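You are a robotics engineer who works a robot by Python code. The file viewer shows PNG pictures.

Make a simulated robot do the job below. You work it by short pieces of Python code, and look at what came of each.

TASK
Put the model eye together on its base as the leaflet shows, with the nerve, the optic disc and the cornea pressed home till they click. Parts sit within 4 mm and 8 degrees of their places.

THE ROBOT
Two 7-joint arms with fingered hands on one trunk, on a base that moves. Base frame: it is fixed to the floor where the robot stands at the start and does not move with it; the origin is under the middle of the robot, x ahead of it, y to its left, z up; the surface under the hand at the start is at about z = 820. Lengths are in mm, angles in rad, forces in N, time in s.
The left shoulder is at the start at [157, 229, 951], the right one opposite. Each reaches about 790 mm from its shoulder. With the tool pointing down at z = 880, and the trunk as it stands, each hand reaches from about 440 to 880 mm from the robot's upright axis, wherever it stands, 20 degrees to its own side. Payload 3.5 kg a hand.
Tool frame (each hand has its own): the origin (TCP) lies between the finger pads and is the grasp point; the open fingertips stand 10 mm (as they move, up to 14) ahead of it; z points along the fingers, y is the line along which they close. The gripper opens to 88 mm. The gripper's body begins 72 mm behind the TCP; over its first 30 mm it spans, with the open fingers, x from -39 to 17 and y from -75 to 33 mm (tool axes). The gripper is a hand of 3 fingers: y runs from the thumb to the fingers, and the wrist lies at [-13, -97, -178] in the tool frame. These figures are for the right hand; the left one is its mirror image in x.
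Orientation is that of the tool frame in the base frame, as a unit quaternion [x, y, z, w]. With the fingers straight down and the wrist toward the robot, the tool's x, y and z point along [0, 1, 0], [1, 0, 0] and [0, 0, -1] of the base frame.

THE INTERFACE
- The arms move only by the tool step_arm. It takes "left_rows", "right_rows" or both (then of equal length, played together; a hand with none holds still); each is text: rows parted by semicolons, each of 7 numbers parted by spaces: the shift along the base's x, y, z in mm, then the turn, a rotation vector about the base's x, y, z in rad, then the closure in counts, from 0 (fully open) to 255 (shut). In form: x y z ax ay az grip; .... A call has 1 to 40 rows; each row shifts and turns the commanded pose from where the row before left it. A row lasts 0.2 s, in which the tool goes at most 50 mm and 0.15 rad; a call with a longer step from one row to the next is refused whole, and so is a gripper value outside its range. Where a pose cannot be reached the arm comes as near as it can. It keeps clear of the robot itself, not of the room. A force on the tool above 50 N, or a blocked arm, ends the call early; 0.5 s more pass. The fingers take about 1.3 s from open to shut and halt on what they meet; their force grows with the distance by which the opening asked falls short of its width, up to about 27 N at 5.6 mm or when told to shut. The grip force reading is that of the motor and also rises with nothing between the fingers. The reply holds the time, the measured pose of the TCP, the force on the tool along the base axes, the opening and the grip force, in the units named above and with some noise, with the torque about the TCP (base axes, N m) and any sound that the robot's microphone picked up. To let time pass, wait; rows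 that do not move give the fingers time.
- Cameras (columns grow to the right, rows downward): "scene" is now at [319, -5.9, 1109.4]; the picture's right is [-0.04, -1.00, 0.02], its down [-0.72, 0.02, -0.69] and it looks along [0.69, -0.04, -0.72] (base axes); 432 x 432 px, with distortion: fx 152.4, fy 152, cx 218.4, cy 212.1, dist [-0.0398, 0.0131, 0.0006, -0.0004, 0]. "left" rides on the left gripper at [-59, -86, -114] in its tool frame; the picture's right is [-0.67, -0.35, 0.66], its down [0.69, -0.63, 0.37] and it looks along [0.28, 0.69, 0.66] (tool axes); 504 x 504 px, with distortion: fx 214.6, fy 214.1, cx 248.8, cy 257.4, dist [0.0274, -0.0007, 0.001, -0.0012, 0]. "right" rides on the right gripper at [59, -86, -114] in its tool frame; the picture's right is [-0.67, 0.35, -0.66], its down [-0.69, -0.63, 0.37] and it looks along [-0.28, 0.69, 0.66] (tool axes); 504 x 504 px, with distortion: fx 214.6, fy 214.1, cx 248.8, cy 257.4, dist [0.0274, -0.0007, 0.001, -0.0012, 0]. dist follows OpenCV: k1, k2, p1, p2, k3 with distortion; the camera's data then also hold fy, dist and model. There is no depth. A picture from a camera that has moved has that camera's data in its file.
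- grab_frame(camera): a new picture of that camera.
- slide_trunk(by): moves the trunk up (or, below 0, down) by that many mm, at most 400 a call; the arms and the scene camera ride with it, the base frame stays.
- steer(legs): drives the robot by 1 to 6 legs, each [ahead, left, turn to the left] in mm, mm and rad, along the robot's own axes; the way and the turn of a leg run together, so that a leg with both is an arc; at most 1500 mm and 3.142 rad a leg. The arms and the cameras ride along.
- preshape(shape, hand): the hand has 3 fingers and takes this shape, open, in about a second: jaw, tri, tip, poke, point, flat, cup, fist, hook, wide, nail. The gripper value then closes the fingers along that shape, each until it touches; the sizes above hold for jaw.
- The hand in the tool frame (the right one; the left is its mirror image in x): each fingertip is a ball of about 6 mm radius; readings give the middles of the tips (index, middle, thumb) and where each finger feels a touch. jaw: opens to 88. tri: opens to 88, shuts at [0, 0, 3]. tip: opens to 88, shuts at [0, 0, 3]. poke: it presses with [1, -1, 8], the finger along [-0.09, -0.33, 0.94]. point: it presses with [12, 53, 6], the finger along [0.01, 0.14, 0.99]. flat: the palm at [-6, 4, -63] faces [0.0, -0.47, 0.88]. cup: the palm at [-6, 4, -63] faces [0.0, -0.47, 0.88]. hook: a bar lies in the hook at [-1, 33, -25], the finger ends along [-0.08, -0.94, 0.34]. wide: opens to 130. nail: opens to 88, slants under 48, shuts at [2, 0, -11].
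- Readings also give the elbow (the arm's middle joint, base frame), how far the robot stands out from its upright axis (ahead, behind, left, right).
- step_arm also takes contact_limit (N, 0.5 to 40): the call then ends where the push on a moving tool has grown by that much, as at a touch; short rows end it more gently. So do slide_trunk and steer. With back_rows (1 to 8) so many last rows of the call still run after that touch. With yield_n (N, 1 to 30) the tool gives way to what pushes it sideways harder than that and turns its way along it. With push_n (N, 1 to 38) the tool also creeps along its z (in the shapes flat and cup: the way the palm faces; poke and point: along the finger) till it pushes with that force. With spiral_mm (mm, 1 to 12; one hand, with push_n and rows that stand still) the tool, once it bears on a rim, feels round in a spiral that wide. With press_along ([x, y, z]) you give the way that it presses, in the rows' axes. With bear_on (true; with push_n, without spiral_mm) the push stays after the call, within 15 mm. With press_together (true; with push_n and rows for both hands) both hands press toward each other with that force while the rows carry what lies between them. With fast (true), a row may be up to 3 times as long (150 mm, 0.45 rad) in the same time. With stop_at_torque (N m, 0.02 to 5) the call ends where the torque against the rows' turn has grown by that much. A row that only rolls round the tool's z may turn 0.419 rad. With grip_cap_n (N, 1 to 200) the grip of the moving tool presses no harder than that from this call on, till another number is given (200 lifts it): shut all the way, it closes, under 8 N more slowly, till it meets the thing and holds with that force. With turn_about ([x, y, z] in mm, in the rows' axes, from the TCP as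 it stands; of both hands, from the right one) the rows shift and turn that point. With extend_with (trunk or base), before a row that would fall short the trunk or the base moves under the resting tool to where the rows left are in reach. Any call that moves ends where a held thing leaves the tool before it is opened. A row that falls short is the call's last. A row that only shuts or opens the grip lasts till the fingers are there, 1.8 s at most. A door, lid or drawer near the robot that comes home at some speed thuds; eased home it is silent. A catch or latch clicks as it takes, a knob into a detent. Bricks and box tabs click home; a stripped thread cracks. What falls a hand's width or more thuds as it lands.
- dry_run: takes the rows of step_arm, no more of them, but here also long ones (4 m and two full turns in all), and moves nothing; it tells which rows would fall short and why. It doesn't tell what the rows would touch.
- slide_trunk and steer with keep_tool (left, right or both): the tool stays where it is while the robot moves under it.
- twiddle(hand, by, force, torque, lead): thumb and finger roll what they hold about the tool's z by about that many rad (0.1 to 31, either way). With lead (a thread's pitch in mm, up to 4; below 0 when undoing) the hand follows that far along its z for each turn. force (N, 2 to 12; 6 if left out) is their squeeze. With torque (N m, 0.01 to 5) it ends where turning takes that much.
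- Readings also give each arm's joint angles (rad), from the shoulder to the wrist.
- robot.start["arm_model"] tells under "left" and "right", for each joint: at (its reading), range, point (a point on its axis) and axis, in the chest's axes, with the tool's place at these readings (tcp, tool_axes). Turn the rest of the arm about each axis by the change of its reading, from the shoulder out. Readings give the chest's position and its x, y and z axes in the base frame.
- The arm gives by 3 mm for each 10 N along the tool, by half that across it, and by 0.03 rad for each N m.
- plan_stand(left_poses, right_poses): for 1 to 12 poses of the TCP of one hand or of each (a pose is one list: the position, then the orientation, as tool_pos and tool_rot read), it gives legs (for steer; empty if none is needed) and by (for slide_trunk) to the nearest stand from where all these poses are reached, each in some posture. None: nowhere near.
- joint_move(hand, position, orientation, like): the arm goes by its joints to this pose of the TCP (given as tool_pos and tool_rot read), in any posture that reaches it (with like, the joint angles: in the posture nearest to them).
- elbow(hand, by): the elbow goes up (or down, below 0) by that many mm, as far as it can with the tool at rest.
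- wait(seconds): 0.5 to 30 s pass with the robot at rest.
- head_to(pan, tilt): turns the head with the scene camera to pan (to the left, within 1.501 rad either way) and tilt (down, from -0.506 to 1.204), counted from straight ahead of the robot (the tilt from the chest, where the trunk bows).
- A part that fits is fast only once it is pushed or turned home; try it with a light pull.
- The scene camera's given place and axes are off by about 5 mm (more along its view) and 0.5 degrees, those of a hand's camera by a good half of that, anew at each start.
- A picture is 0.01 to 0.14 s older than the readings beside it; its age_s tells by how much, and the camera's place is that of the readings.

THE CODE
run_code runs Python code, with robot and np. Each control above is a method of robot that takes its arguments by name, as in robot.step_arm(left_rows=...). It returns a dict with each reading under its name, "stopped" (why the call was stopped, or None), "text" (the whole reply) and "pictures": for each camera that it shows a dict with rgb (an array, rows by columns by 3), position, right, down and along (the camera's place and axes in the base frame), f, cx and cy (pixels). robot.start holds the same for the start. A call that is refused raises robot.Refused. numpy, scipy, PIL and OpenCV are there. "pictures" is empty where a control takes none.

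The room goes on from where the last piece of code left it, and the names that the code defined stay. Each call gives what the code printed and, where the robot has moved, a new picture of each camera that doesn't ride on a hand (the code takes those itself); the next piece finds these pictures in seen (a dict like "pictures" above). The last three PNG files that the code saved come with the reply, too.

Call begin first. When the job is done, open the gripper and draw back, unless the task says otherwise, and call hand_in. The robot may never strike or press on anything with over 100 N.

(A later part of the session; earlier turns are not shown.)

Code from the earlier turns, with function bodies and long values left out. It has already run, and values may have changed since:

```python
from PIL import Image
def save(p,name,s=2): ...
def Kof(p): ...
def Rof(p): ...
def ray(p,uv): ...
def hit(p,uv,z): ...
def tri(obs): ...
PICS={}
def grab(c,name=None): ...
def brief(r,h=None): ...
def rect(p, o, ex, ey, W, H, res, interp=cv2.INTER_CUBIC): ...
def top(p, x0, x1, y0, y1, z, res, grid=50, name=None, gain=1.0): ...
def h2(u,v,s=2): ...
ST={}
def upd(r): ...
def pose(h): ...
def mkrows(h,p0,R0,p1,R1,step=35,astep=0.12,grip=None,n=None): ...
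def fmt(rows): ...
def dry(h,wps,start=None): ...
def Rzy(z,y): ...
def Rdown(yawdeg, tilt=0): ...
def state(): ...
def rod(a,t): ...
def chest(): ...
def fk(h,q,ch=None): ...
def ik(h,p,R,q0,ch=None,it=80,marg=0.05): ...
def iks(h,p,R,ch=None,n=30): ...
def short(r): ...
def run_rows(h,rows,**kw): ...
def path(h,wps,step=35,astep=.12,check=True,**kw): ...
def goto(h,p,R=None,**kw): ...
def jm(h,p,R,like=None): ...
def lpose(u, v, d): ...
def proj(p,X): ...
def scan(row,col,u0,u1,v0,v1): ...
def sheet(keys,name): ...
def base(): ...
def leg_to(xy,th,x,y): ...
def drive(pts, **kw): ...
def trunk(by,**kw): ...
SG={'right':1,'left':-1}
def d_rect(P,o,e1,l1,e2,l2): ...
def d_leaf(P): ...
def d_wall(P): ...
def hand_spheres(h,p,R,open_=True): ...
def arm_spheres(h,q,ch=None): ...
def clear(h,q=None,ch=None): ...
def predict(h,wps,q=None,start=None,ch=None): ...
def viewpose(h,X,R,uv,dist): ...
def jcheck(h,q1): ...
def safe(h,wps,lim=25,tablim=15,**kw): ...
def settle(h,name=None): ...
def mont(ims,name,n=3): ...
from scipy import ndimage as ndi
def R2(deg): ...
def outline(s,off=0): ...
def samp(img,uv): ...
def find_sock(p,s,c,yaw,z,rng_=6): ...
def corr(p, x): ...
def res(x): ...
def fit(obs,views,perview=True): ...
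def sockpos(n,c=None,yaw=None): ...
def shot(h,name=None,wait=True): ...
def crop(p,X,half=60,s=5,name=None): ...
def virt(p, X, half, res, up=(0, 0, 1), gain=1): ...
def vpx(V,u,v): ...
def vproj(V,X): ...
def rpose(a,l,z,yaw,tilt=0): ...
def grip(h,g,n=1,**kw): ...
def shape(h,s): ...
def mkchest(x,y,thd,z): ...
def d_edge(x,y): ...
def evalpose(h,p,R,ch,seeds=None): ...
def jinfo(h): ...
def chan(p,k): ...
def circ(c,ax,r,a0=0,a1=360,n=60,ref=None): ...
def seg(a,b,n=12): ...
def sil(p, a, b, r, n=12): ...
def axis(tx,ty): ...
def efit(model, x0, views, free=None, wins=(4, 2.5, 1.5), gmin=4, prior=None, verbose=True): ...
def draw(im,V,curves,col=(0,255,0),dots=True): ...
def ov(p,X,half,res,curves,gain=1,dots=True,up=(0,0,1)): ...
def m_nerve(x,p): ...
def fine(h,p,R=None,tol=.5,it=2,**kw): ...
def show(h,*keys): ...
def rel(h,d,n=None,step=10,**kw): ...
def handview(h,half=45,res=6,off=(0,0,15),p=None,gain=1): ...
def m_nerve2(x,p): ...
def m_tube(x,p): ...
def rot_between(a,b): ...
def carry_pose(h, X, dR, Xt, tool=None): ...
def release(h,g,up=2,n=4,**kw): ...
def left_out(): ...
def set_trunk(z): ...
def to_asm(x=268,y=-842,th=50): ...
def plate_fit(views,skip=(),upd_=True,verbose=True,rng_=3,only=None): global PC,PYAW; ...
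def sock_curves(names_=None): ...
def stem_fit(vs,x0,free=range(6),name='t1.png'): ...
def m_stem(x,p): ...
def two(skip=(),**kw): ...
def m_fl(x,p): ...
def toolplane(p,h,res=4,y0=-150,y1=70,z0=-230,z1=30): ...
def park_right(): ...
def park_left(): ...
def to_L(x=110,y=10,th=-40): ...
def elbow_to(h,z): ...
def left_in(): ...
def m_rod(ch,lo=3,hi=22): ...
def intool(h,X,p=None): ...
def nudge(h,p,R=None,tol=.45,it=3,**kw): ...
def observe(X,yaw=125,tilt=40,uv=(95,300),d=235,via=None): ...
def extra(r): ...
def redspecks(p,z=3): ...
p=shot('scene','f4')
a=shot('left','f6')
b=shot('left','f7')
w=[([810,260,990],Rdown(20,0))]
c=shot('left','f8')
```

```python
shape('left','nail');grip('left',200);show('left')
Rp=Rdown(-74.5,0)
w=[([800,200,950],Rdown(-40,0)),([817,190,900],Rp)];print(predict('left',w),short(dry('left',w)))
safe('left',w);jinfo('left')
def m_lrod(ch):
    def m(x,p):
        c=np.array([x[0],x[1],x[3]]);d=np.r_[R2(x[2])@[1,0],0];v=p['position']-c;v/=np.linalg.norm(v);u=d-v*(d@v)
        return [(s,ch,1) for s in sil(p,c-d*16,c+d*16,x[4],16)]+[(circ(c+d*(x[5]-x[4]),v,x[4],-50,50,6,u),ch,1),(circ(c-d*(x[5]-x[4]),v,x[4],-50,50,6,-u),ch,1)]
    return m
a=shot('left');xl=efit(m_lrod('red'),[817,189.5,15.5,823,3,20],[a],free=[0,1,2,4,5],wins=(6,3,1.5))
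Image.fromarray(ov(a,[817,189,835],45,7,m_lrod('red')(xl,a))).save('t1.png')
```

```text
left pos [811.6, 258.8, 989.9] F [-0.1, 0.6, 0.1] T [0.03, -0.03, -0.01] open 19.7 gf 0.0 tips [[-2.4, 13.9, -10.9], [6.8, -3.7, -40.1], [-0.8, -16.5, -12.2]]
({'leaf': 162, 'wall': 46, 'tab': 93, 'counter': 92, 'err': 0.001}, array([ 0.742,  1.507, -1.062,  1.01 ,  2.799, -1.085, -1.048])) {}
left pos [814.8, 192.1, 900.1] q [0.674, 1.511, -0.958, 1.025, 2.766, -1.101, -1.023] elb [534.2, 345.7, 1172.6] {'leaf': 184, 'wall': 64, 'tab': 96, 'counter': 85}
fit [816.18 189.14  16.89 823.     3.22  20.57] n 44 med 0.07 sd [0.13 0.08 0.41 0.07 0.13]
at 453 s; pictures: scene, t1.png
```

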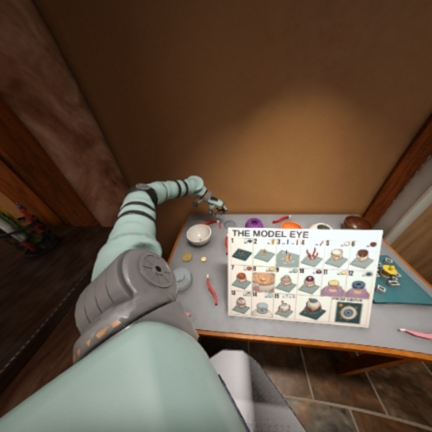

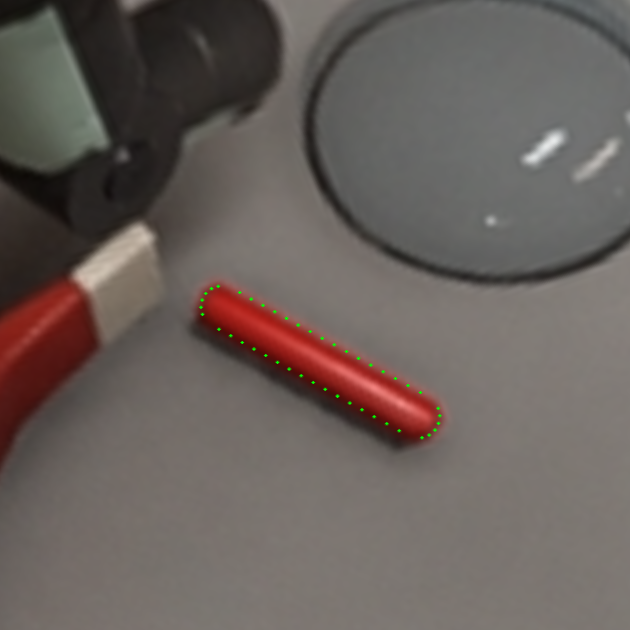

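```python
grip('left',212)
Rp=Rdown(xl[2]-90,0);dl=np.r_[R2(xl[2])@[1,0],0]
tp=np.array(ST['left_fingertips']);mid=(tp[0]+tp[2])/2;print(tp,mid)
g=np.r_[xl[:2],0]-dl*5-Rp.apply([mid[0],mid[1],0])
fine('left',[g[0],g[1],840],Rp);a=shot('left');xl=efit(m_lrod('red'),xl,[a],free=[0,1,2]);i1=ov(a,[817,189,830],40,7,m_lrod('red')(xl,a))
g=np.r_[xl[:2],0]-dl*5-Rp.apply([mid[0],mid[1]+1,0])
nudge('left',np.array([g[0],g[1],830.]),Rp)
r=rel('left',[0,0,-22],step=1.5,contact_limit=2.5);state();show('left');print(ST.get('left_touch'));jinfo('left')
a=shot('left');mont([i1,virt(a,[817,189,830],40,7)[0]],'t1.png',2)
```

```text
[[ -2.4  12.  -11.3]
 [  7.1  -2.9 -40.3]
 [ -1.7 -14.3 -12.4]] [ -2.05  -1.15 -11.85]
fit [815.99 188.13  17.43 823.     3.22  20.57] n 26 med 0.09 sd [0.15 0.16 0.85]
STOPPED: stopped in row 4 (left hand): the force on the tool changed by as much as was asked; the commanded pose now lies on the row's line, as far along as the tool got
left pos [813.3, 185.8, 827.0] F [-0.3, 0.1, 0.1] T [-0.08, 0.0, 0.02] open 16.2 gf 0.0 tips [[-1.4, 14.6, -11.3], [7.1, -2.9, -40.3], [-2.1, -14.2, -11.4]]
[[1.9, 29.3, -15.4], None, None]
left pos [813.3, 185.8, 827.0] q [0.517, 1.295, -0.674, 0.892, 2.524, -1.114, -1.019] elb [531.4, 328.6, 1104.9] {'leaf': 165, 'wall': 67, 'tab': 22, 'counter': 55}
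at 464 s; pictures: scene, t1.png
```

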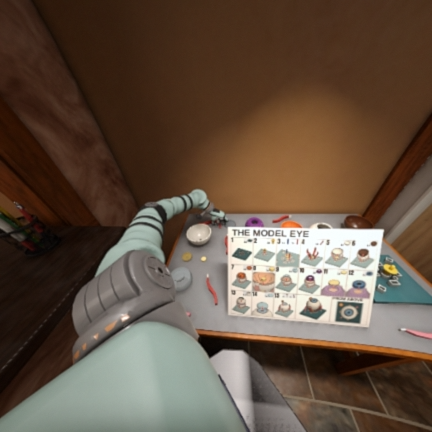

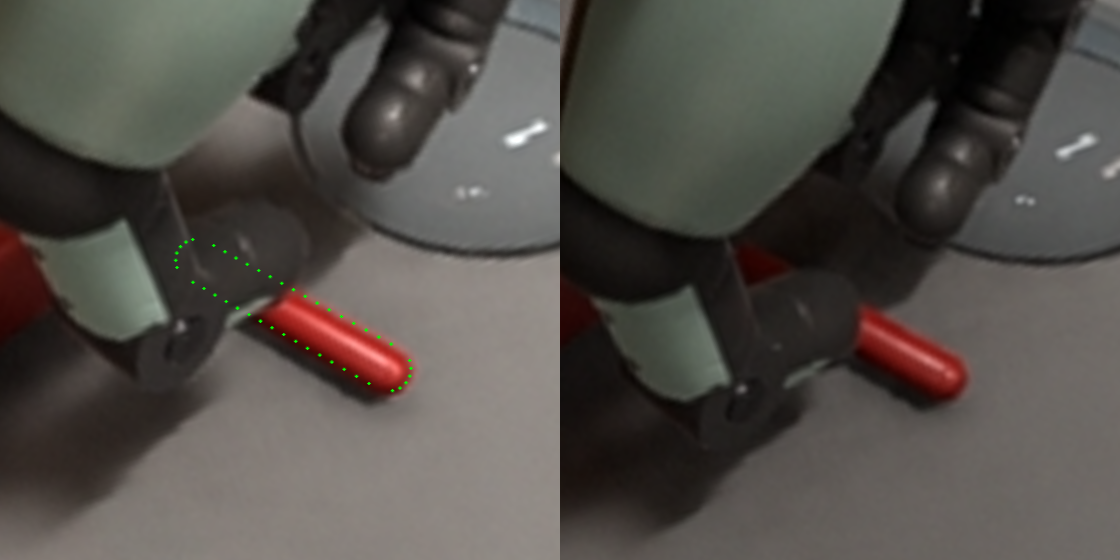

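```python
rel('left',[0,0,40],step=8)
X=np.array([833,137,828.])
mont([virt(PICS[k],X,45,4.4,gain=1.3)[0] for k in ('l1','l4','l5','f7','a_right','l3')],'t1.png',3)
for k in ('l1','l4','l5','f7','a_right','l3'): d=PICS[k]['position']-X;print(k,np.degrees(np.arcsin(d[2]/np.linalg.norm(d))).round(),np.linalg.norm(d).round())
```

```text
l1 45.0 671.0
l4 54.0 321.0
l5 47.0 309.0
f7 65.0 321.0
a_right 43.0 988.0
l3 57.0 418.0
at 466 s; pictures: scene, t1.png
```

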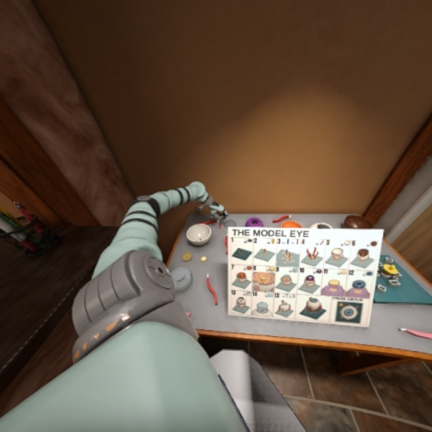

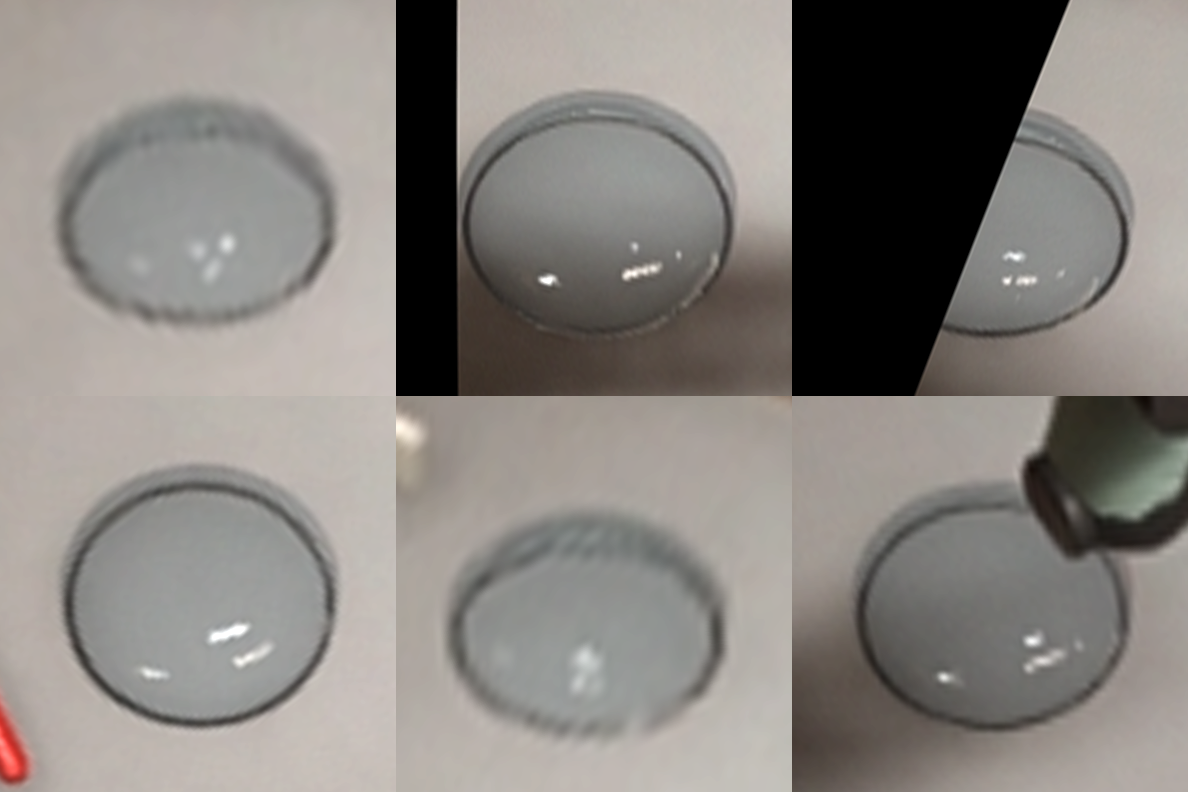

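```python
shape('left','tip');grip('left',212);tp=np.array(ST['left_fingertips']);mid=(tp[0]+tp[2])/2;print(tp)
a=shot('left');xl=efit(m_lrod('red'),xl,[a],free=[0,1,2])
Rp=Rdown(xl[2]-90-5,0);dl=np.r_[R2(xl[2])@[1,0],0]
g=np.r_[xl[:2],0]-dl*11-Rp.apply([mid[0],mid[1]+1.5,0])
fine('left',[g[0],g[1],848],Rp)
r=rel('left',[0,0,-24],step=1.5,contact_limit=2.5);state();show('left');print(ST.get('left_touch'))
a=shot('left');x=efit(m_lrod('red'),xl,[a],free=[0,1,2]);print(intool('left',np.r_[x[:2],823]-dl*11))
Image.fromarray(ov(a,[810,187,830],40,7,m_lrod('red')(x,a))).save('t1.png')
```

```text
[[ -0.5  11.5   3.7]
 [  8.4  -3.1 -38.6]
 [ -0.1 -13.3   2. ]]
fit [815.7  186.9   17.21 823.     3.22  20.57] n 44 med 0.11 sd [0.14 0.08 0.45]
STOPPED: stopped in row 14 (left hand): the force on the tool changed by as much as was asked; the commanded pose now lies on the row's line, as far along as the tool got
left pos [804.4, 184.9, 829.1] F [-0.1, -1.0, 0.2] T [0.03, 0.0, -0.02] open 16.1 gf 0.1 tips [[-0.1, 13.0, 3.5], [8.4, -3.1, -38.6], [-0.1, -13.3, 2.0]]
[[-2.1, 15.4, 10.4], None, None]
fit [816.03 187.28  15.73 823.     3.22  20.57] n 17 med 0.1 sd [0.17 0.34 1.55]
[0.901 1.134 6.094]
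at 476 s; pictures: scene, t1.png
```

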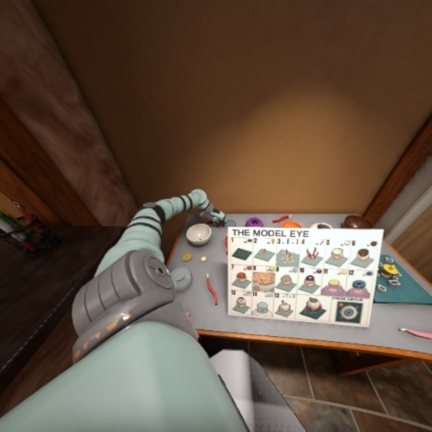

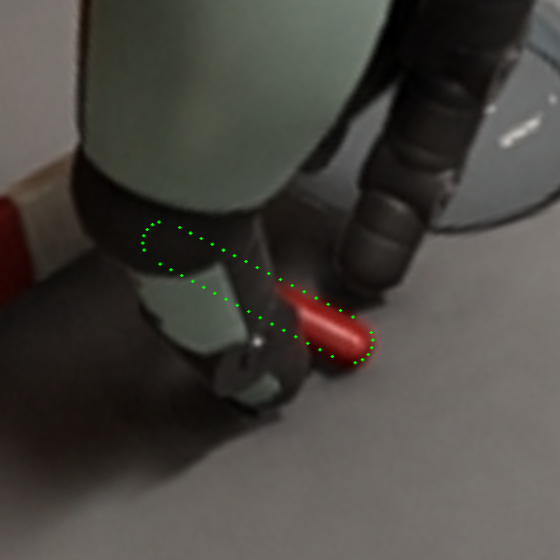

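```python
rel('left',[0,0,1.2],n=2)
r=grip('left',255,grip_cap_n=5);state();show('left');print(ST.get('left_touch'));i1=handview('left',35,8,off=(0,0,5))
r=rel('left',-dl*45+[0,0,1.5],step=4,contact_limit=4);state();show('left');print(ST.get('left_touch'));i2=handview('left',35,8,off=(0,0,5))
mont([i1,i2],'t1.png',2)
```

```text
left pos [803.7, 184.6, 833.5] F [0.1, 0.6, 5.3] T [0.0, 0.02, 0.0] open 0.0 gf 5.2 tips [[-2.5, 1.7, 2.8], [7.9, -3.2, -45.1], [-0.1, -4.6, 2.6]]
[None, None, [0.1, -1.4, 5.8]]
left pos [760.8, 171.1, 833.0] F [-0.5, 0.4, -0.2] T [0.0, -0.02, -0.02] open 0.0 gf 4.9 tips [[-2.1, 1.3, 2.9], [6.9, -2.8, -39.9], [1.3, -6.2, 3.9]]
[None, None, [0.1, -0.7, 5.7]]
at 483 s; pictures: scene, t1.png
```

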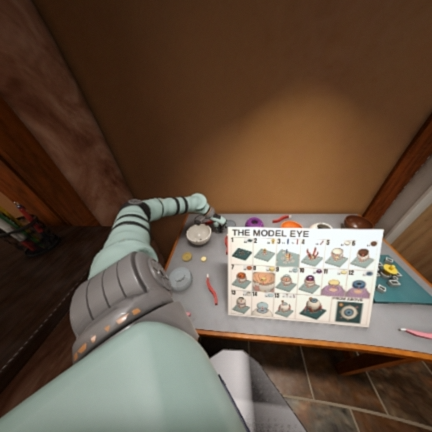

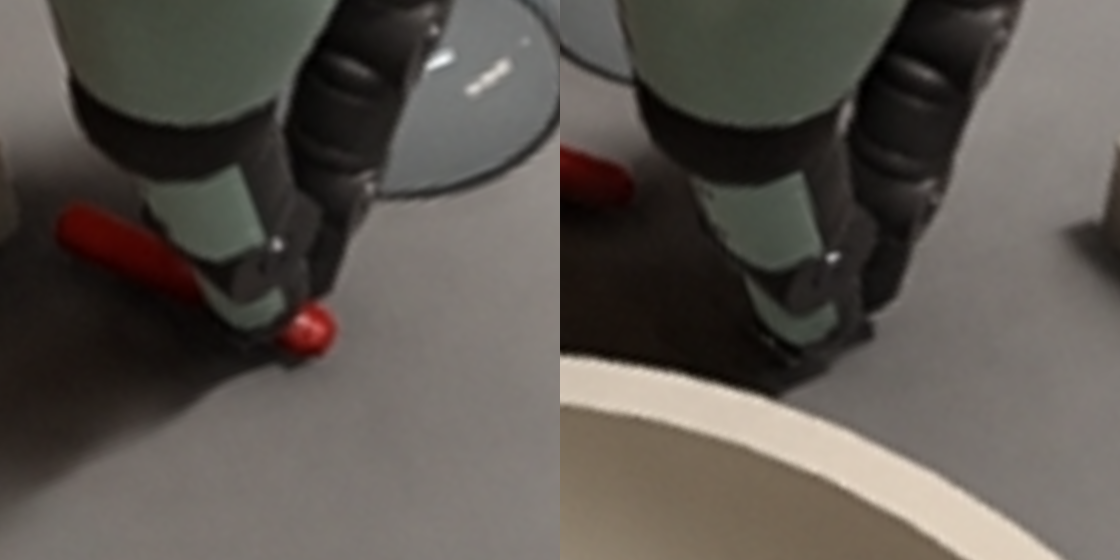

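```python
rel('left',[20,8,60],step=15);grip('left',150)
a=shot('left');xl=efit(m_lrod('red'),xl,[a],free=[0,1,2],wins=(7,4,2,1.5))
im=top(a,720,880,100,260,823,5,grid=20);Image.fromarray(im).save('t1.png')
```

```text
fit [816.36 186.85  23.53 823.     3.22  20.57] n 32 med 0.18 sd [0.17 0.14 0.59]
at 488 s; pictures: scene, t1.png
```

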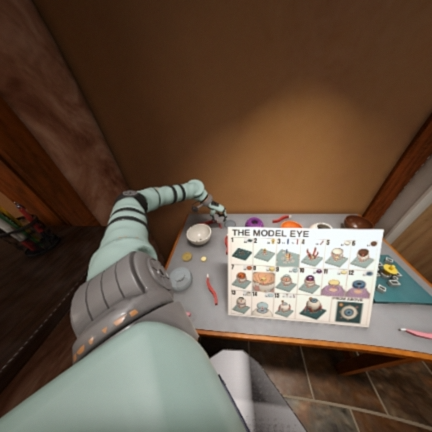

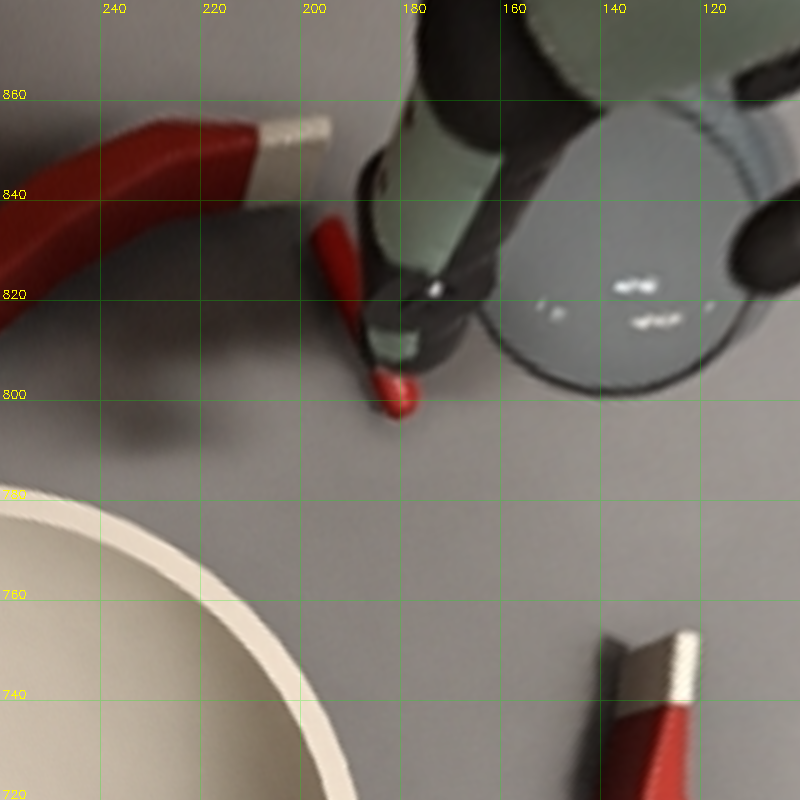

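```python
grip('left',255,grip_cap_n=3);tp=np.array(ST['left_fingertips']);mid=(tp[0]+tp[2])/2;print(tp)
Rp=Rdown(xl[2]-90,0);dl=np.r_[R2(xl[2])@[1,0],0]
g=np.r_[xl[:2],0]-dl*3-Rp.apply([mid[0],mid[1],0])
fine('left',[g[0],g[1],848],Rp)
a=shot('left');xl=efit(m_lrod('red'),xl,[a],free=[0,1,2]);g=np.r_[xl[:2],0]-dl*3-Rp.apply([mid[0],mid[1],0])
nudge('left',np.array([g[0],g[1],843.]),Rp)
r=rel('left',[0,0,-14],step=1.2,contact_limit=2);state();show('left');print(ST.get('left_touch'));i1=handview('left',35,8,off=(0,0,5))
r=rel('left',-dl*42,step=2.5,push_n=2);state();show('left');print(ST.get('left_touch'));i2=handview('left',35,8,off=(0,0,5))
mont([i1,i2],'t1.png',2)
```

```text
[[ -1.4   2.6   3.4]
 [  7.1  -3.  -39.8]
 [  0.   -6.1   3.4]]
fit [816.53 188.04  23.99 823.     3.22  20.57] n 41 med 0.11 sd [0.14 0.08 0.38]
STOPPED: stopped in row 10 (left hand): the force on the tool changed by as much as was asked; the commanded pose now lies on the row's line, as far along as the tool got
left pos [815.4, 185.2, 833.6] F [-0.9, -0.7, 1.7] T [0.03, 0.0, 0.02] open 0.0 gf 3.5 tips [[-1.4, 2.6, 3.4], [6.6, -3.9, -44.1], [0.0, -5.3, 3.5]]
[None, None, [0.1, -0.7, 5.7]]
left pos [775.4, 167.3, 834.3] F [0.7, 0.4, 1.6] T [-0.01, -0.01, 0.0] open 0.0 gf 3.1 tips [[-1.4, 2.6, 3.4], [6.6, -3.9, -44.1], [0.0, -5.3, 3.5]]
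[None, None, [0.1, -0.7, 5.7]]
at 506 s; pictures: scene, t1.png
```

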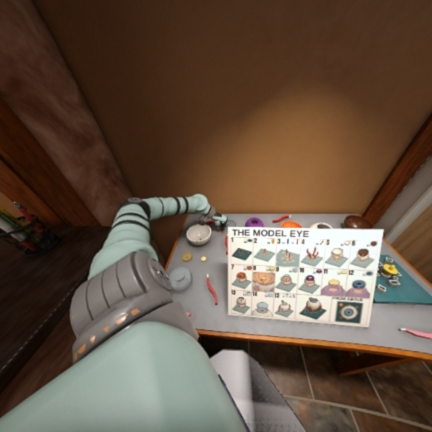

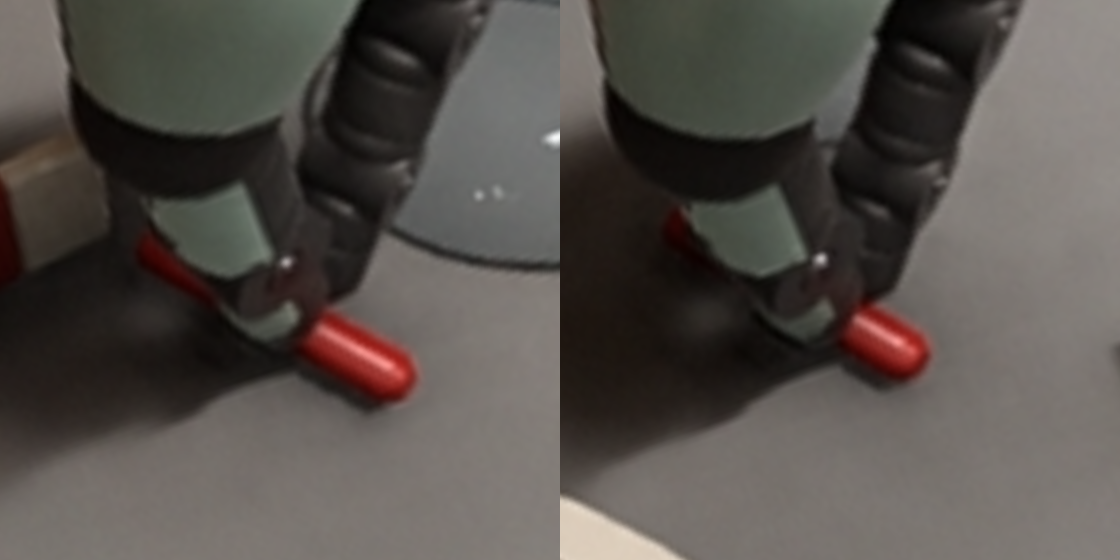

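```python
rel('left',[0,0,45],step=10)
shape('left','nail');grip('left',208);tp=np.array(ST['left_fingertips']);mid=(tp[0]+tp[2])/2;print(tp)
a=shot('left');xl=efit(m_lrod('red'),[779,170,24,823,3.22,20.57],[a],free=[0,1,2],wins=(7,4,2,1.5));i1=ov(a,np.r_[xl[:2],825],40,7,m_lrod('red')(xl,a))
Rp=Rdown(xl[2]-90,0);dl=np.r_[R2(xl[2])@[1,0],0]
g=np.r_[xl[:2],0]-dl*2-Rp.apply([mid[0],mid[1],0])
fine('left',[g[0],g[1],832],Rp)
r=rel('left',[0,0,-24],step=1.5,contact_limit=3);state();show('left');print(ST.get('left_touch'));jinfo('left')
mont([i1,handview('left',40,7,off=(0,0,-5))],'t1.png',2)
```

```text
[[ -1.5  14.1  -9.6]
 [  8.4  -2.8 -40.4]
 [ -1.6 -14.4 -10.8]]
fit [779.9  169.21  21.   823.     3.22  20.57] n 41 med 0.11 sd [0.23 0.11 0.43]
STOPPED: stopped in row 13 (left hand): the force on the tool changed by as much as was asked; the commanded pose now lies on the row's line, as far along as the tool got
left pos [779.6, 168.9, 815.7] F [-0.4, -0.4, 2.0] T [0.0, 0.01, -0.04] open 16.6 gf 0.1 tips [[-1.4, 14.3, -10.9], [8.4, -2.8, -40.4], [-1.9, -14.7, -11.9]]
[[-5.1, 10.5, -5.2], None, None]
left pos [779.6, 168.9, 815.7] q [0.344, 1.365, -0.613, 1.194, 2.363, -0.855, -0.871] elb [511.8, 362.2, 1112.5] {'leaf': 174, 'wall': 107, 'tab': 10, 'counter': 30}
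at 518 s; pictures: scene, t1.png
```

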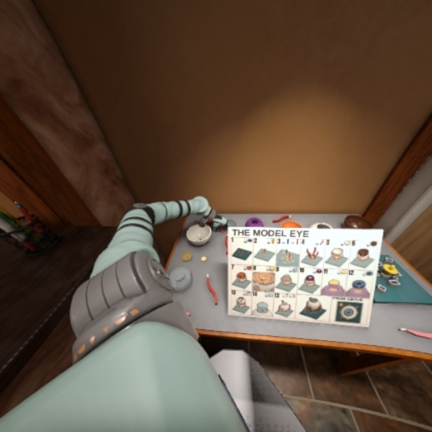

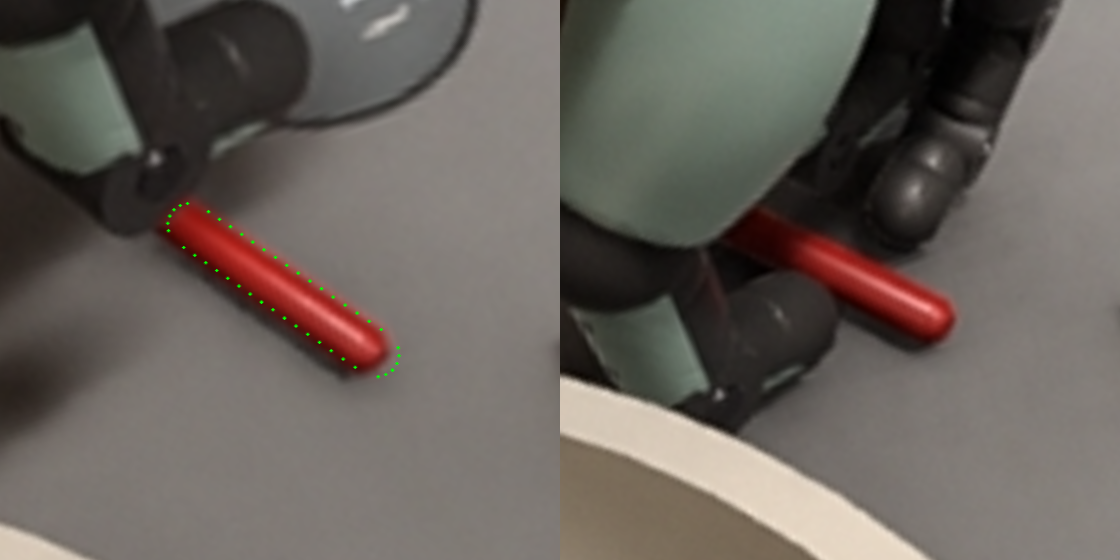

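```python
r=grip('left',255,n=6,grip_cap_n=5,push_n=3);show('left');print(r.get('left_touch'));i1=handview('left',30,7,off=(0,0,-8))
r=rel('left',[0,0,16],step=8);state();show('left');print(ST.get('left_touch'));i2=handview('left',30,7,off=(0,0,-8))
r=upd(robot.wait(seconds=15));show('left');print(r.get('left_touch'));i3=handview('left',30,7,off=(0,0,-8))
mont([i1,i2,i3],'t1.png',3)
```

```text
left pos [779.7, 168.4, 815.5] F [0.3, 1.4, 3.2] T [0.01, 0.02, 0.02] open 2.1 gf 5.1 tips [[-4.0, 5.2, -10.2], [7.4, -1.9, -47.7], [-2.1, -8.9, -11.7]]
[[-3.0, 2.4, -7.8], None, [-1.9, -4.3, -10.3]]
left pos [779.2, 167.6, 828.9] F [-0.1, -1.0, 0.6] T [-0.01, -0.03, 0.01] open 1.8 gf 5.3 tips [[-2.7, 5.2, -9.5], [7.4, -1.9, -47.7], [-2.1, -8.9, -11.7]]
[[-1.6, 1.1, -7.5], None, [-1.4, -5.0, -8.9]]
left pos [779.1, 168.3, 829.0] F [-0.1, 0.2, 0.1] T [0.01, 0.0, 0.0] open 1.6 gf 4.4 tips [[-4.3, 5.5, -9.7], [7.4, -1.9, -47.7], [-2.1, -8.9, -11.7]]
[[-1.4, 1.3, -8.2], None, [-0.9, -3.6, -9.1]]
at 538 s; pictures: scene, t1.png
```

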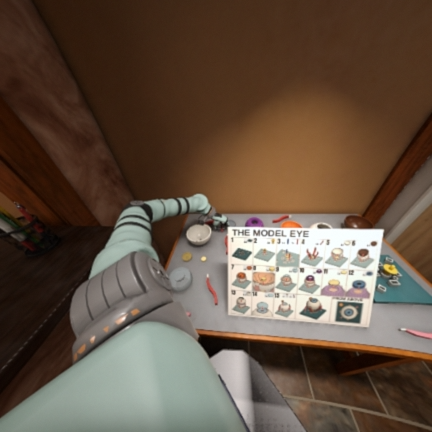

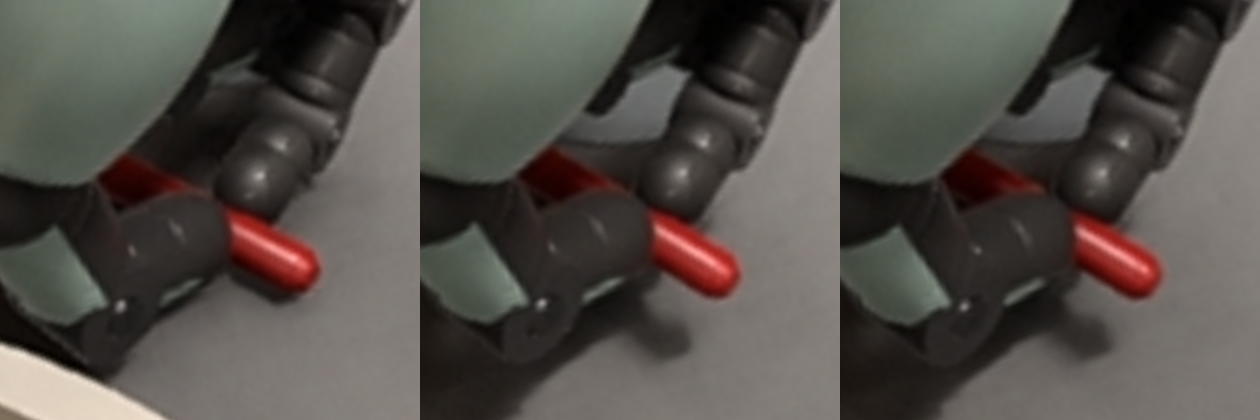

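```python
def Rlevel(h,head,pitch):
    z=np.r_[R2(head)@[1,0]*np.cos(np.radians(pitch)),-np.sin(np.radians(pitch))];x=np.array([0,0,1.*SG[h]]);x=x-z*(x@z);x/=np.linalg.norm(x)
    return Rzy(z,np.cross(z,x))
sp=sockpos('red')
for st in [(268,-842,50),(250,-900,30),(330,-950,60),(200,-850,20),(400,-950,80)]:
  for z in (1120,1220):
    ch=mkchest(*st,z)
    for head in (55,45):
        R=Rlevel('left',head,4);p=np.r_[sp[:2],882]-R.apply([-2,-2,-8.5])
        s=[o for o in iks('left',p,R,ch,n=14) if o[1][5]<0 or 1]
        print(st,z,head,[(round(o[0],2),o[1].round(1).tolist(),o[2].round().tolist()) for o in s[:1]])
```

```text
(268, -842, 50) 1120 55 [(np.float64(0.19), [0.8, -0.2, -1.0, 1.2, 0.0, -2.7, -2.1], [320.0, -586.0, 884.0])]
(268, -842, 50) 1120 45 [(np.float64(0.3), [0.8, -0.1, -1.1, 1.4, -0.2, -2.4, -2.4], [292.0, -565.0, 869.0])]
(268, -842, 50) 1220 55 []
(268, -842, 50) 1220 45 [(np.float64(0.22), [0.9, -0.2, -1.5, 0.8, 0.3, -2.3, -1.9], [319.0, -584.0, 1011.0])]
(250, -900, 30) 1120 55 [(np.float64(0.43), [0.6, 0.0, -0.6, 1.5, 0.9, 2.4, -1.2], [313.0, -616.0, 841.0])]
(250, -900, 30) 1120 45 [(np.float64(0.46), [0.6, 0.2, -0.8, 1.7, 1.1, 2.4, -1.2], [294.0, -566.0, 845.0])]
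(250, -900, 30) 1220 55 [(np.float64(0.42), [0.6, 0.0, -0.8, 1.0, -0.2, -2.4, -2.0], [323.0, -620.0, 966.0])]
(250, -900, 30) 1220 45 [(np.float64(0.41), [0.7, 0.2, -1.1, 1.2, 0.2, -2.5, -1.9], [312.0, -563.0, 978.0])]
(330, -950, 60) 1120 55 [(np.float64(0.37), [0.8, -0.0, -1.0, 1.3, -0.2, -2.3, -2.4], [305.0, -645.0, 881.0])]
(330, -950, 60) 1120 45 [(np.float64(0.54), [0.9, 0.1, -1.2, 1.5, 1.5, 2.2, -0.8], [280.0, -601.0, 894.0])]
(330, -950, 60) 1220 55 [(np.float64(0.24), [1.0, -0.2, -1.6, 0.7, 2.1, 2.1, -0.2], [347.0, -669.0, 1032.0])]
(330, -950, 60) 1220 45 [(np.float64(0.4), [1.0, -0.0, -1.7, 1.0, 2.1, 2.1, -0.2], [320.0, -630.0, 1035.0])]
(200, -850, 20) 1120 55 [(np.float64(0.12), [0.5, -0.3, -0.2, 1.4, 0.7, 2.0, -0.9], [305.0, -665.0, 845.0])]
(200, -850, 20) 1120 45 [(np.float64(0.38), [0.5, 0.1, -0.7, 1.6, -0.3, -2.5, -2.4], [300.0, -553.0, 840.0])]
(200, -850, 20) 1220 55 [(np.float64(0.34), [0.6, -0.0, -0.7, 0.9, 1.1, 2.5, -0.8], [332.0, -598.0, 973.0])]
(200, -850, 20) 1220 45 [(np.float64(0.31), [0.4, -0.1, -0.5, 1.1, -0.7, -2.0, -2.4], [283.0, -618.0, 945.0])]
(400, -950, 80) 1120 55 [(np.float64(0.34), [1.3, -0.1, -1.6, 1.3, 0.6, -2.5, -1.9], [324.0, -616.0, 966.0])]
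(400, -950, 80) 1120 45 [(np.float64(0.45), [1.3, 0.0, -1.7, 1.5, 2.0, 2.3, -0.5], [304.0, -591.0, 985.0])]
(400, -950, 80) 1220 55 [(np.float64(0.05), [0.7, -0.4, -1.0, 0.7, -0.8, -1.6, -2.4], [335.0, -761.0, 989.0])]
(400, -950, 80) 1220 45 [(np.float64(0.27), [0.9, -0.1, -1.5, 1.0, -0.2, -1.7, -2.3], [297.0, -699.0, 1002.0])]
at 538 s; pictures: none, as the robot has not moved
```

```python
r=rel('left',[0,0,-18],step=1.5,contact_limit=2);show('left')
release('left',205,up=0,n=5);rel('left',[0,0,60],step=10)
a=shot('left');xl=efit(m_lrod('red'),xl,[a],free=[0,1,2],wins=(7,4,2,1.5))
safe('left',[([760,120,960],Rdown(-70,0)),([720,30,980],Rdown(-70,0))]);jinfo('left')
grip('left',215)
safe('left',[([715,-75,905],Rdown(-70,0))]);jinfo('left');b=shot('left');save(b,'left.png')
```

```text
STOPPED: stopped in row 12 (left hand): the force on the tool changed by as much as was asked; the commanded pose now lies on the row's line, as far along as the tool got
left pos [780.2, 168.8, 815.4] F [-0.2, -0.4, 0.8] T [0.01, 0.02, -0.05] open 1.8 gf 4.7 tips [[-4.3, 5.5, -9.7], [7.4, -1.9, -47.7], [-2.1, -8.9, -11.7]]
fit [781.18 170.54  19.61 823.     3.22  20.57] n 44 med 0.08 sd [0.12 0.08 0.4 ]
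left pos [720.3, 28.6, 980.4] q [0.653, 1.592, -0.653, 1.766, 1.997, -0.93, -0.009] elb [529.7, 354.0, 1198.0] {'leaf': 60, 'wall': 182, 'tab': 175, 'counter': 99}
left pos [715.2, -76.4, 901.4] q [0.815, 1.211, -0.831, 1.613, 1.618, -0.927, 0.206] elb [559.5, 274.4, 1126.3] {'leaf': 64, 'wall': 201, 'tab': 97, 'counter': 119}
at 550 s; pictures: scene, left.png
```

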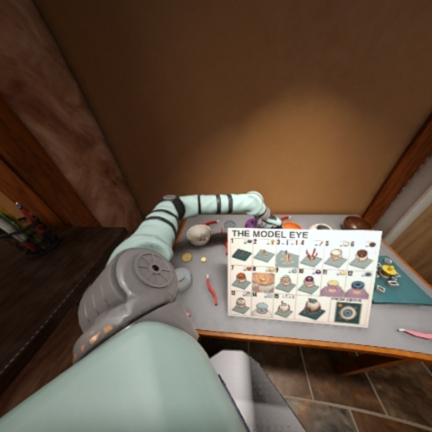

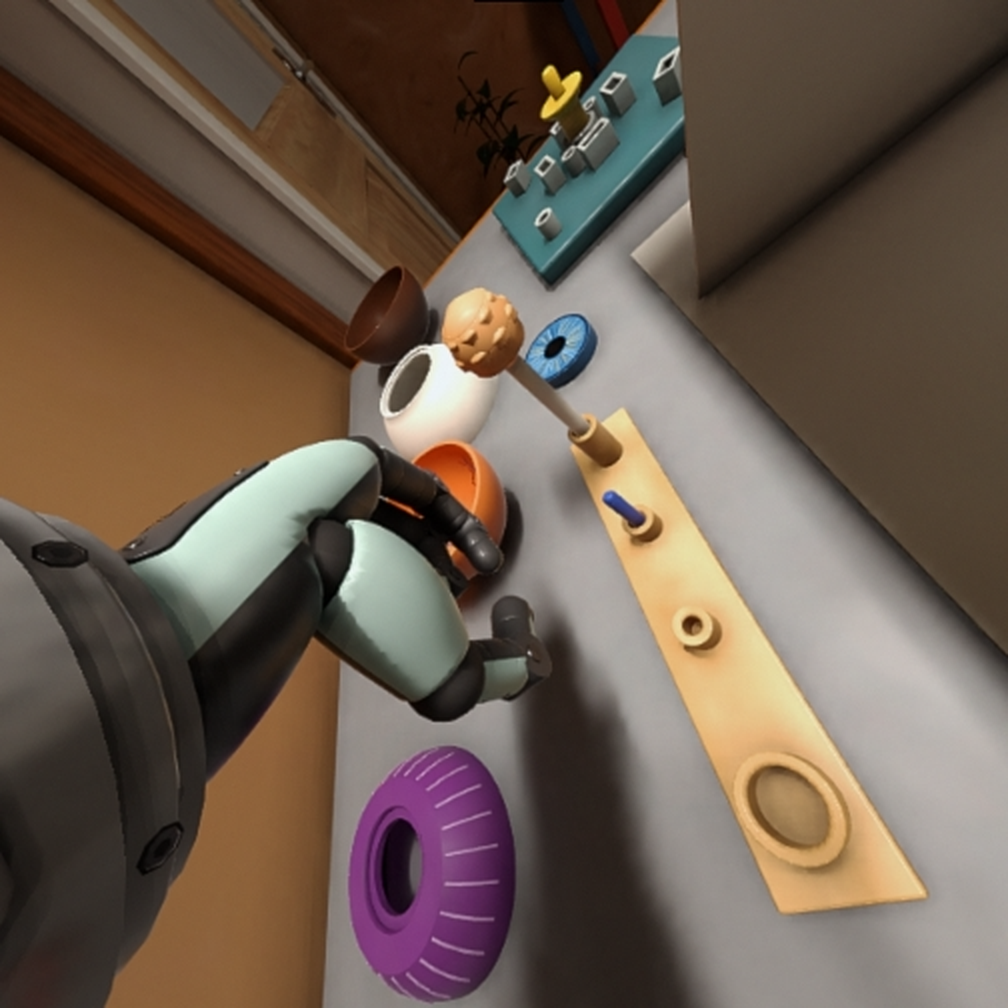

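```python
Image.fromarray(toolplane(b,'left',5,-60,70,-100,20)).save('t1.png')
xb=efit(m_rod('blue'),[685.2,-122,864.3,0,0,3],[b],free=[0,1])
def m_ball(ch):
    def m(x,p):
        v=p['position']-x[:3];D=np.linalg.norm(v);v/=D;k=x[3]/D
        return [(circ(x[:3]+v*x[3]*k,v,x[3]*np.sqrt(1-k*k),-150,150,50,[0,0,1]),ch,1)]
    return m
xg=efit(m_ball('org'),[690.7,-173,932,18],[b,PICS['l4'],PICS['f1'],PICS['f6']])
```

```text
fit [ 683.15 -120.36  864.3     0.      0.      3.  ] n 30 med 0.11 sd [0.13 0.2 ]
fit [ 690.86 -175.04  931.61   16.26] n 186 med 0.44 sd [0.13 0.28 0.17 0.08]
at 550 s; pictures: t1.png
```

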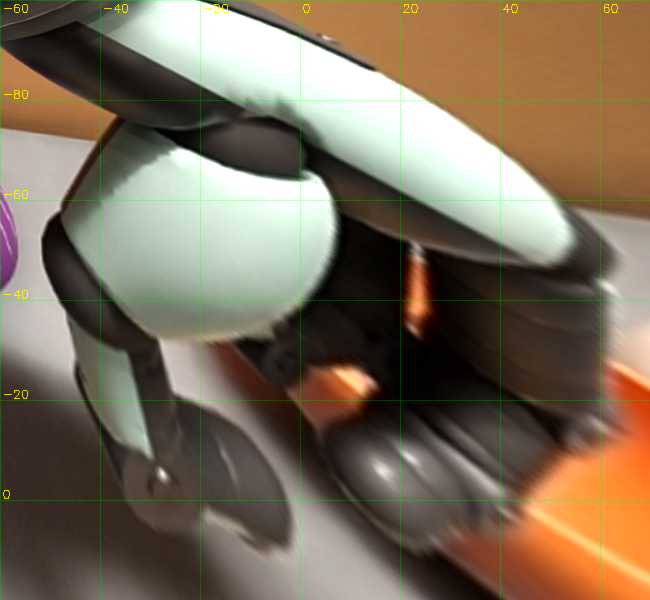

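```python
Rb=Rdown(-62,0);grip('left',210);tp=np.array(ST['left_fingertips']);mid=(tp[0]+tp[2])/2;print(tp)
BL_=np.array([684,-121.2,864.3]);g=BL_-[0,0,7]-Rb.apply(mid);print(g)
w=[(g+Rb.apply([32,-8,-45]),Rb),(g+Rb.apply([32,-2,0]),Rb),(g+Rb.apply([16,0,0]),Rb)];print(predict('left',w)[0])
safe('left',w,step=10,tablim=10,contact_limit=3);jinfo('left')
c=shot('left');x=efit(m_rod('blue'),np.r_[BL_,0,0,3],[c],free=[0,1]);print(intool('left',x[:3]-[0,0,7],c))
Image.fromarray(ov(c,[688,-135,880],70,5,m_rod('blue')(x,c))).save('t1.png')
```

```text
[[ -2.5  12.9  -9.9]
 [  6.4  -3.4 -39.7]
 [ -2.1 -13.5 -11.2]]
[ 686.172 -120.385  846.75 ]
{'leaf': 44, 'wall': 212, 'tab': 39, 'counter': 138, 'err': 0.0}
left pos [699.9, -110.8, 848.8] q [0.806, 1.052, -0.894, 1.574, 1.293, -0.904, 0.529] elb [561.1, 243.7, 1087.9] {'leaf': 43, 'wall': 229, 'tab': 43, 'counter': 142}
fit [ 683.65 -121.28  864.3     0.      0.      3.  ] n 30 med 0.23 sd [0.2  0.15]
[-18.17    0.536  -8.805]
at 555 s; pictures: scene, t1.png
```

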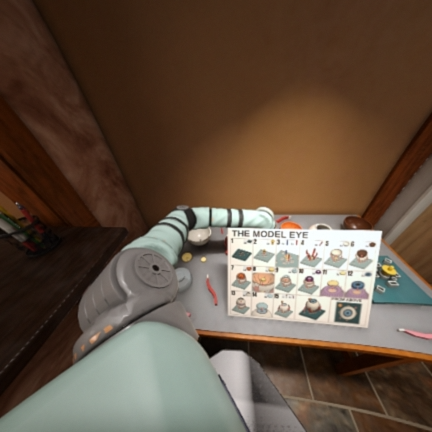

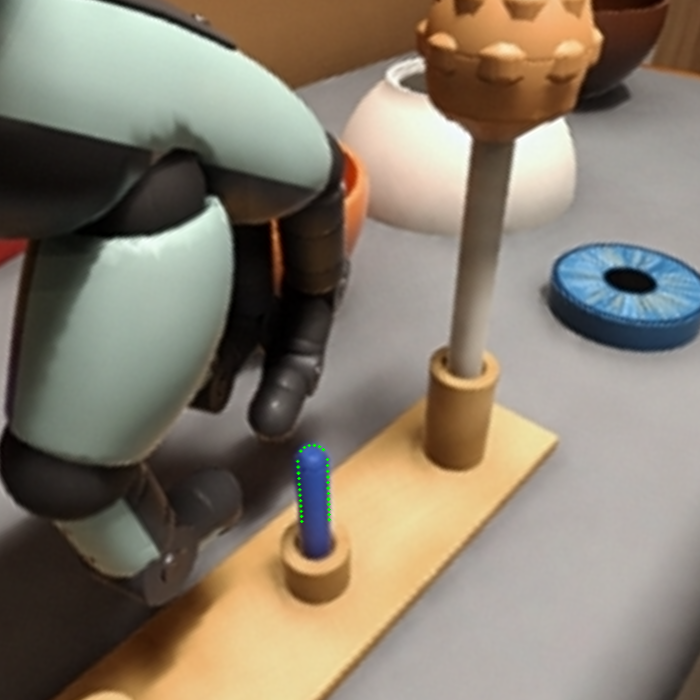

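```python
def rod_to(h,model,x0,want,R,it=2,gripdown=7):
    for i in range(it):
        c=shot(h);x=efit(model,x0,[c],free=[0,1],verbose=False);cur=intool(h,x[:3]-[0,0,gripdown],c);print('rod in tool',cur)
        d=cur-want
        if np.linalg.norm(d)<.7: break
        p,_=pose(h);goto(h,p+R.apply(d),R,check=False,step=3,contact_limit=2.5)
    c=shot(h);x=efit(model,x0,[c],free=[0,1],verbose=False);print('rod in tool',intool(h,x[:3]-[0,0,gripdown],c))
    return c,x
c,x=rod_to('left',m_rod('blue',12,24),np.r_[683.7,-121.3,864.3,0,0,3],np.array([-2.7,-.8,-10.3]),Rb)
show('left');Image.fromarray(ov(c,[684,-122,856],30,10,m_rod('blue',12,24)(x,c))).save('t1.png')
```

```text
rod in tool [-17.984   1.03   -8.408]
rod in tool [-1.059  0.024 -8.405]
rod in tool [ -4.175  -1.112 -11.818]
left pos [688.3, -120.8, 845.5] F [-0.3, 0.2, 0.4] T [-0.01, 0.01, -0.03] open 15.3 gf 0.0 tips [[-1.7, 14.1, -10.0], [6.4, -3.4, -39.7], [-2.1, -13.5, -11.2]]
at 559 s; pictures: scene, t1.png
```

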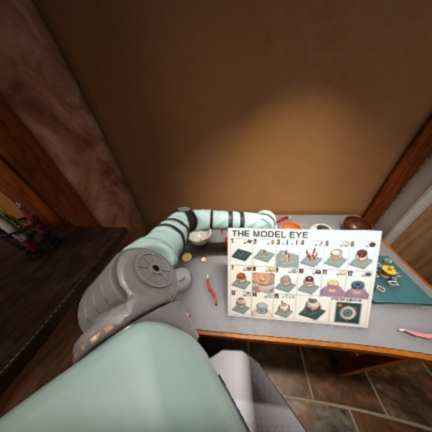

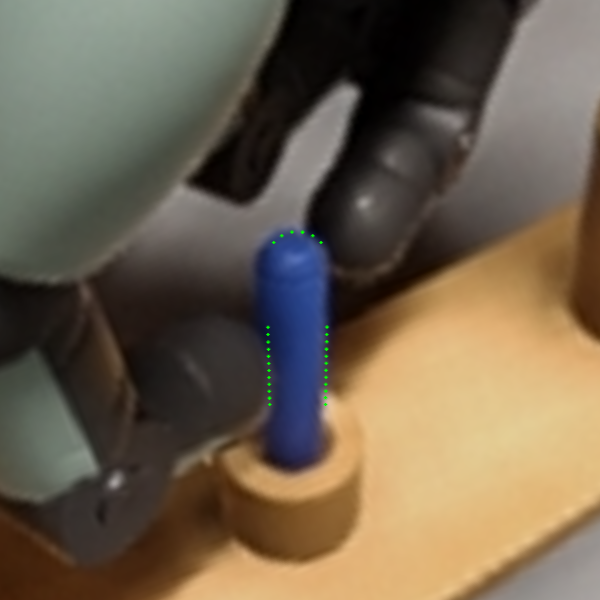

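```python
rel('left',Rb.apply([-.8,0,0]),n=2)
c=shot('left');x=efit(m_rod('blue',12,24),x,[c],free=[0,1],verbose=False);print('rod in tool',intool('left',x[:3]-[0,0,7],c))
def touch(h): print('   open',ST[h+'_opening'],'gf',ST[h+'_finger_force'],'F',ST[h+'_contact_force'],'tips',ST[h+'_fingertips'],'touch',LAST.get(h+'_touch'))
LAST={}
def upd(r):
    ST.update({k:v for k,v in r.items() if k!='pictures'}); LAST.clear(); LAST.update({k:v for k,v in r.items() if k!='pictures'}); return r
grip('left',255,n=3,grip_cap_n=6);touch('left');i1=handview('left',25,8,off=(0,0,-3))
rel('left',[0,0,6],step=2);state();touch('left');i2=handview('left',25,8,off=(0,0,-3))
upd(robot.wait(seconds=15));touch('left');i3=handview('left',25,8,off=(0,0,-3))
mont([i1,i2,i3],'t1.png',3)
```

```text
rod in tool [ -4.129  -1.213 -11.81 ]
   open 2.5 gf 2.8 F [-0.1, -0.2, 0.6] tips [[-3.0, 5.9, -10.3], [7.0, -2.7, -43.5], [-1.0, -9.4, -12.5]] touch [[-5.0, 2.1, -10.6], None, [-5.1, -5.0, -10.7]]
   open 1.6 gf 3.6 F [0.3, 1.0, -0.2] tips [[-3.3, 4.7, -12.0], [6.6, -3.1, -45.9], [-1.0, -9.4, -12.5]] touch [[-6.9, 1.3, -9.1], None, [-6.4, -4.7, -6.0]]
   open 1.3 gf 2.9 F [1.3, 0.4, -0.7] tips [[-3.3, 4.7, -12.0], [6.6, -3.1, -45.9], [-1.0, -9.4, -12.5]] touch [[-7.1, 0.8, -8.2], None, [-6.8, -5.1, -6.3]]
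at 579 s; pictures: scene, t1.png
```

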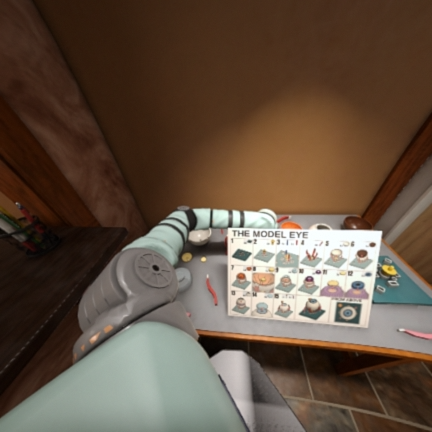

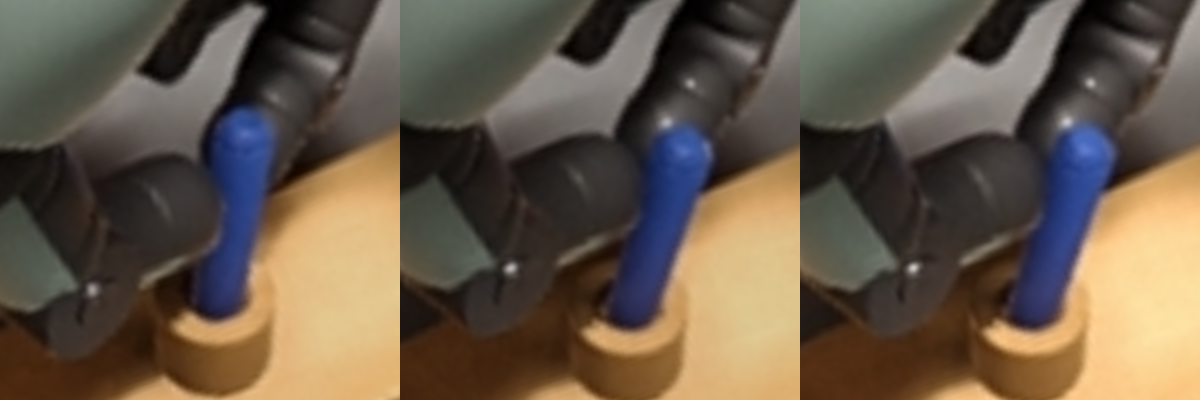

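```python
rel('left',[0,0,-5],step=2,contact_limit=2.5);release('left',212,up=0,n=3);state()
c=shot('left');x=efit(m_rod('blue',8,22),np.r_[683.7,-121.3,864.3,0,0,3],[c],free=[0,1,3,4],prior=lambda x:x[3:5]*.15);print('rod in tool',intool('left',x[:3]-axis(*x[3:5])*7,c));show('left')
i1=ov(c,[684,-122,856],25,8,m_rod('blue',8,22)(x,c))
rel('left',Rb.apply([-2.5,0,0]),n=3);state()
c=shot('left');x=efit(m_rod('blue',8,22),x,[c],free=[0,1,3,4],prior=lambda x:x[3:5]*.15);print('rod in tool',intool('left',x[:3]-axis(*x[3:5])*7,c));show('left')
i2=ov(c,[684,-122,856],25,8,m_rod('blue',8,22)(x,c));mont([i1,i2],'t1.png',2)
```

```text
STOPPED: stopped in row 3 (left hand): the force on the tool changed by as much as was asked; the commanded pose now lies on the row's line, as far along as the tool got
fit [ 686.35 -123.02  864.3    -1.1     5.39    3.  ] n 32 med 0.39 sd [0.28 0.29 3.4  1.88]
rod in tool [-2.503  2.438 -8.216]
left pos [687.6, -120.4, 849.1] F [-1.4, 0.1, 0.8] T [0.03, 0.0, 0.03] open 14.9 gf 0.0 tips [[-1.9, 13.6, -9.6], [6.9, -2.8, -39.9], [-1.9, -14.0, -11.4]]
fit [ 685.11 -122.87  864.3    -0.07    0.09    3.  ] n 22 med 0.12 sd [0.32 0.29 2.4  1.61]
rod in tool [-2.026  0.547 -8.2  ]
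left pos [686.7, -121.5, 849.1] F [0.6, 0.4, -0.7] T [-0.02, 0.02, -0.04] open 14.9 gf 0.0 tips [[-1.9, 13.6, -9.6], [6.9, -2.8, -39.9], [-1.9, -14.0, -11.4]]
at 586 s; pictures: scene, t1.png
```

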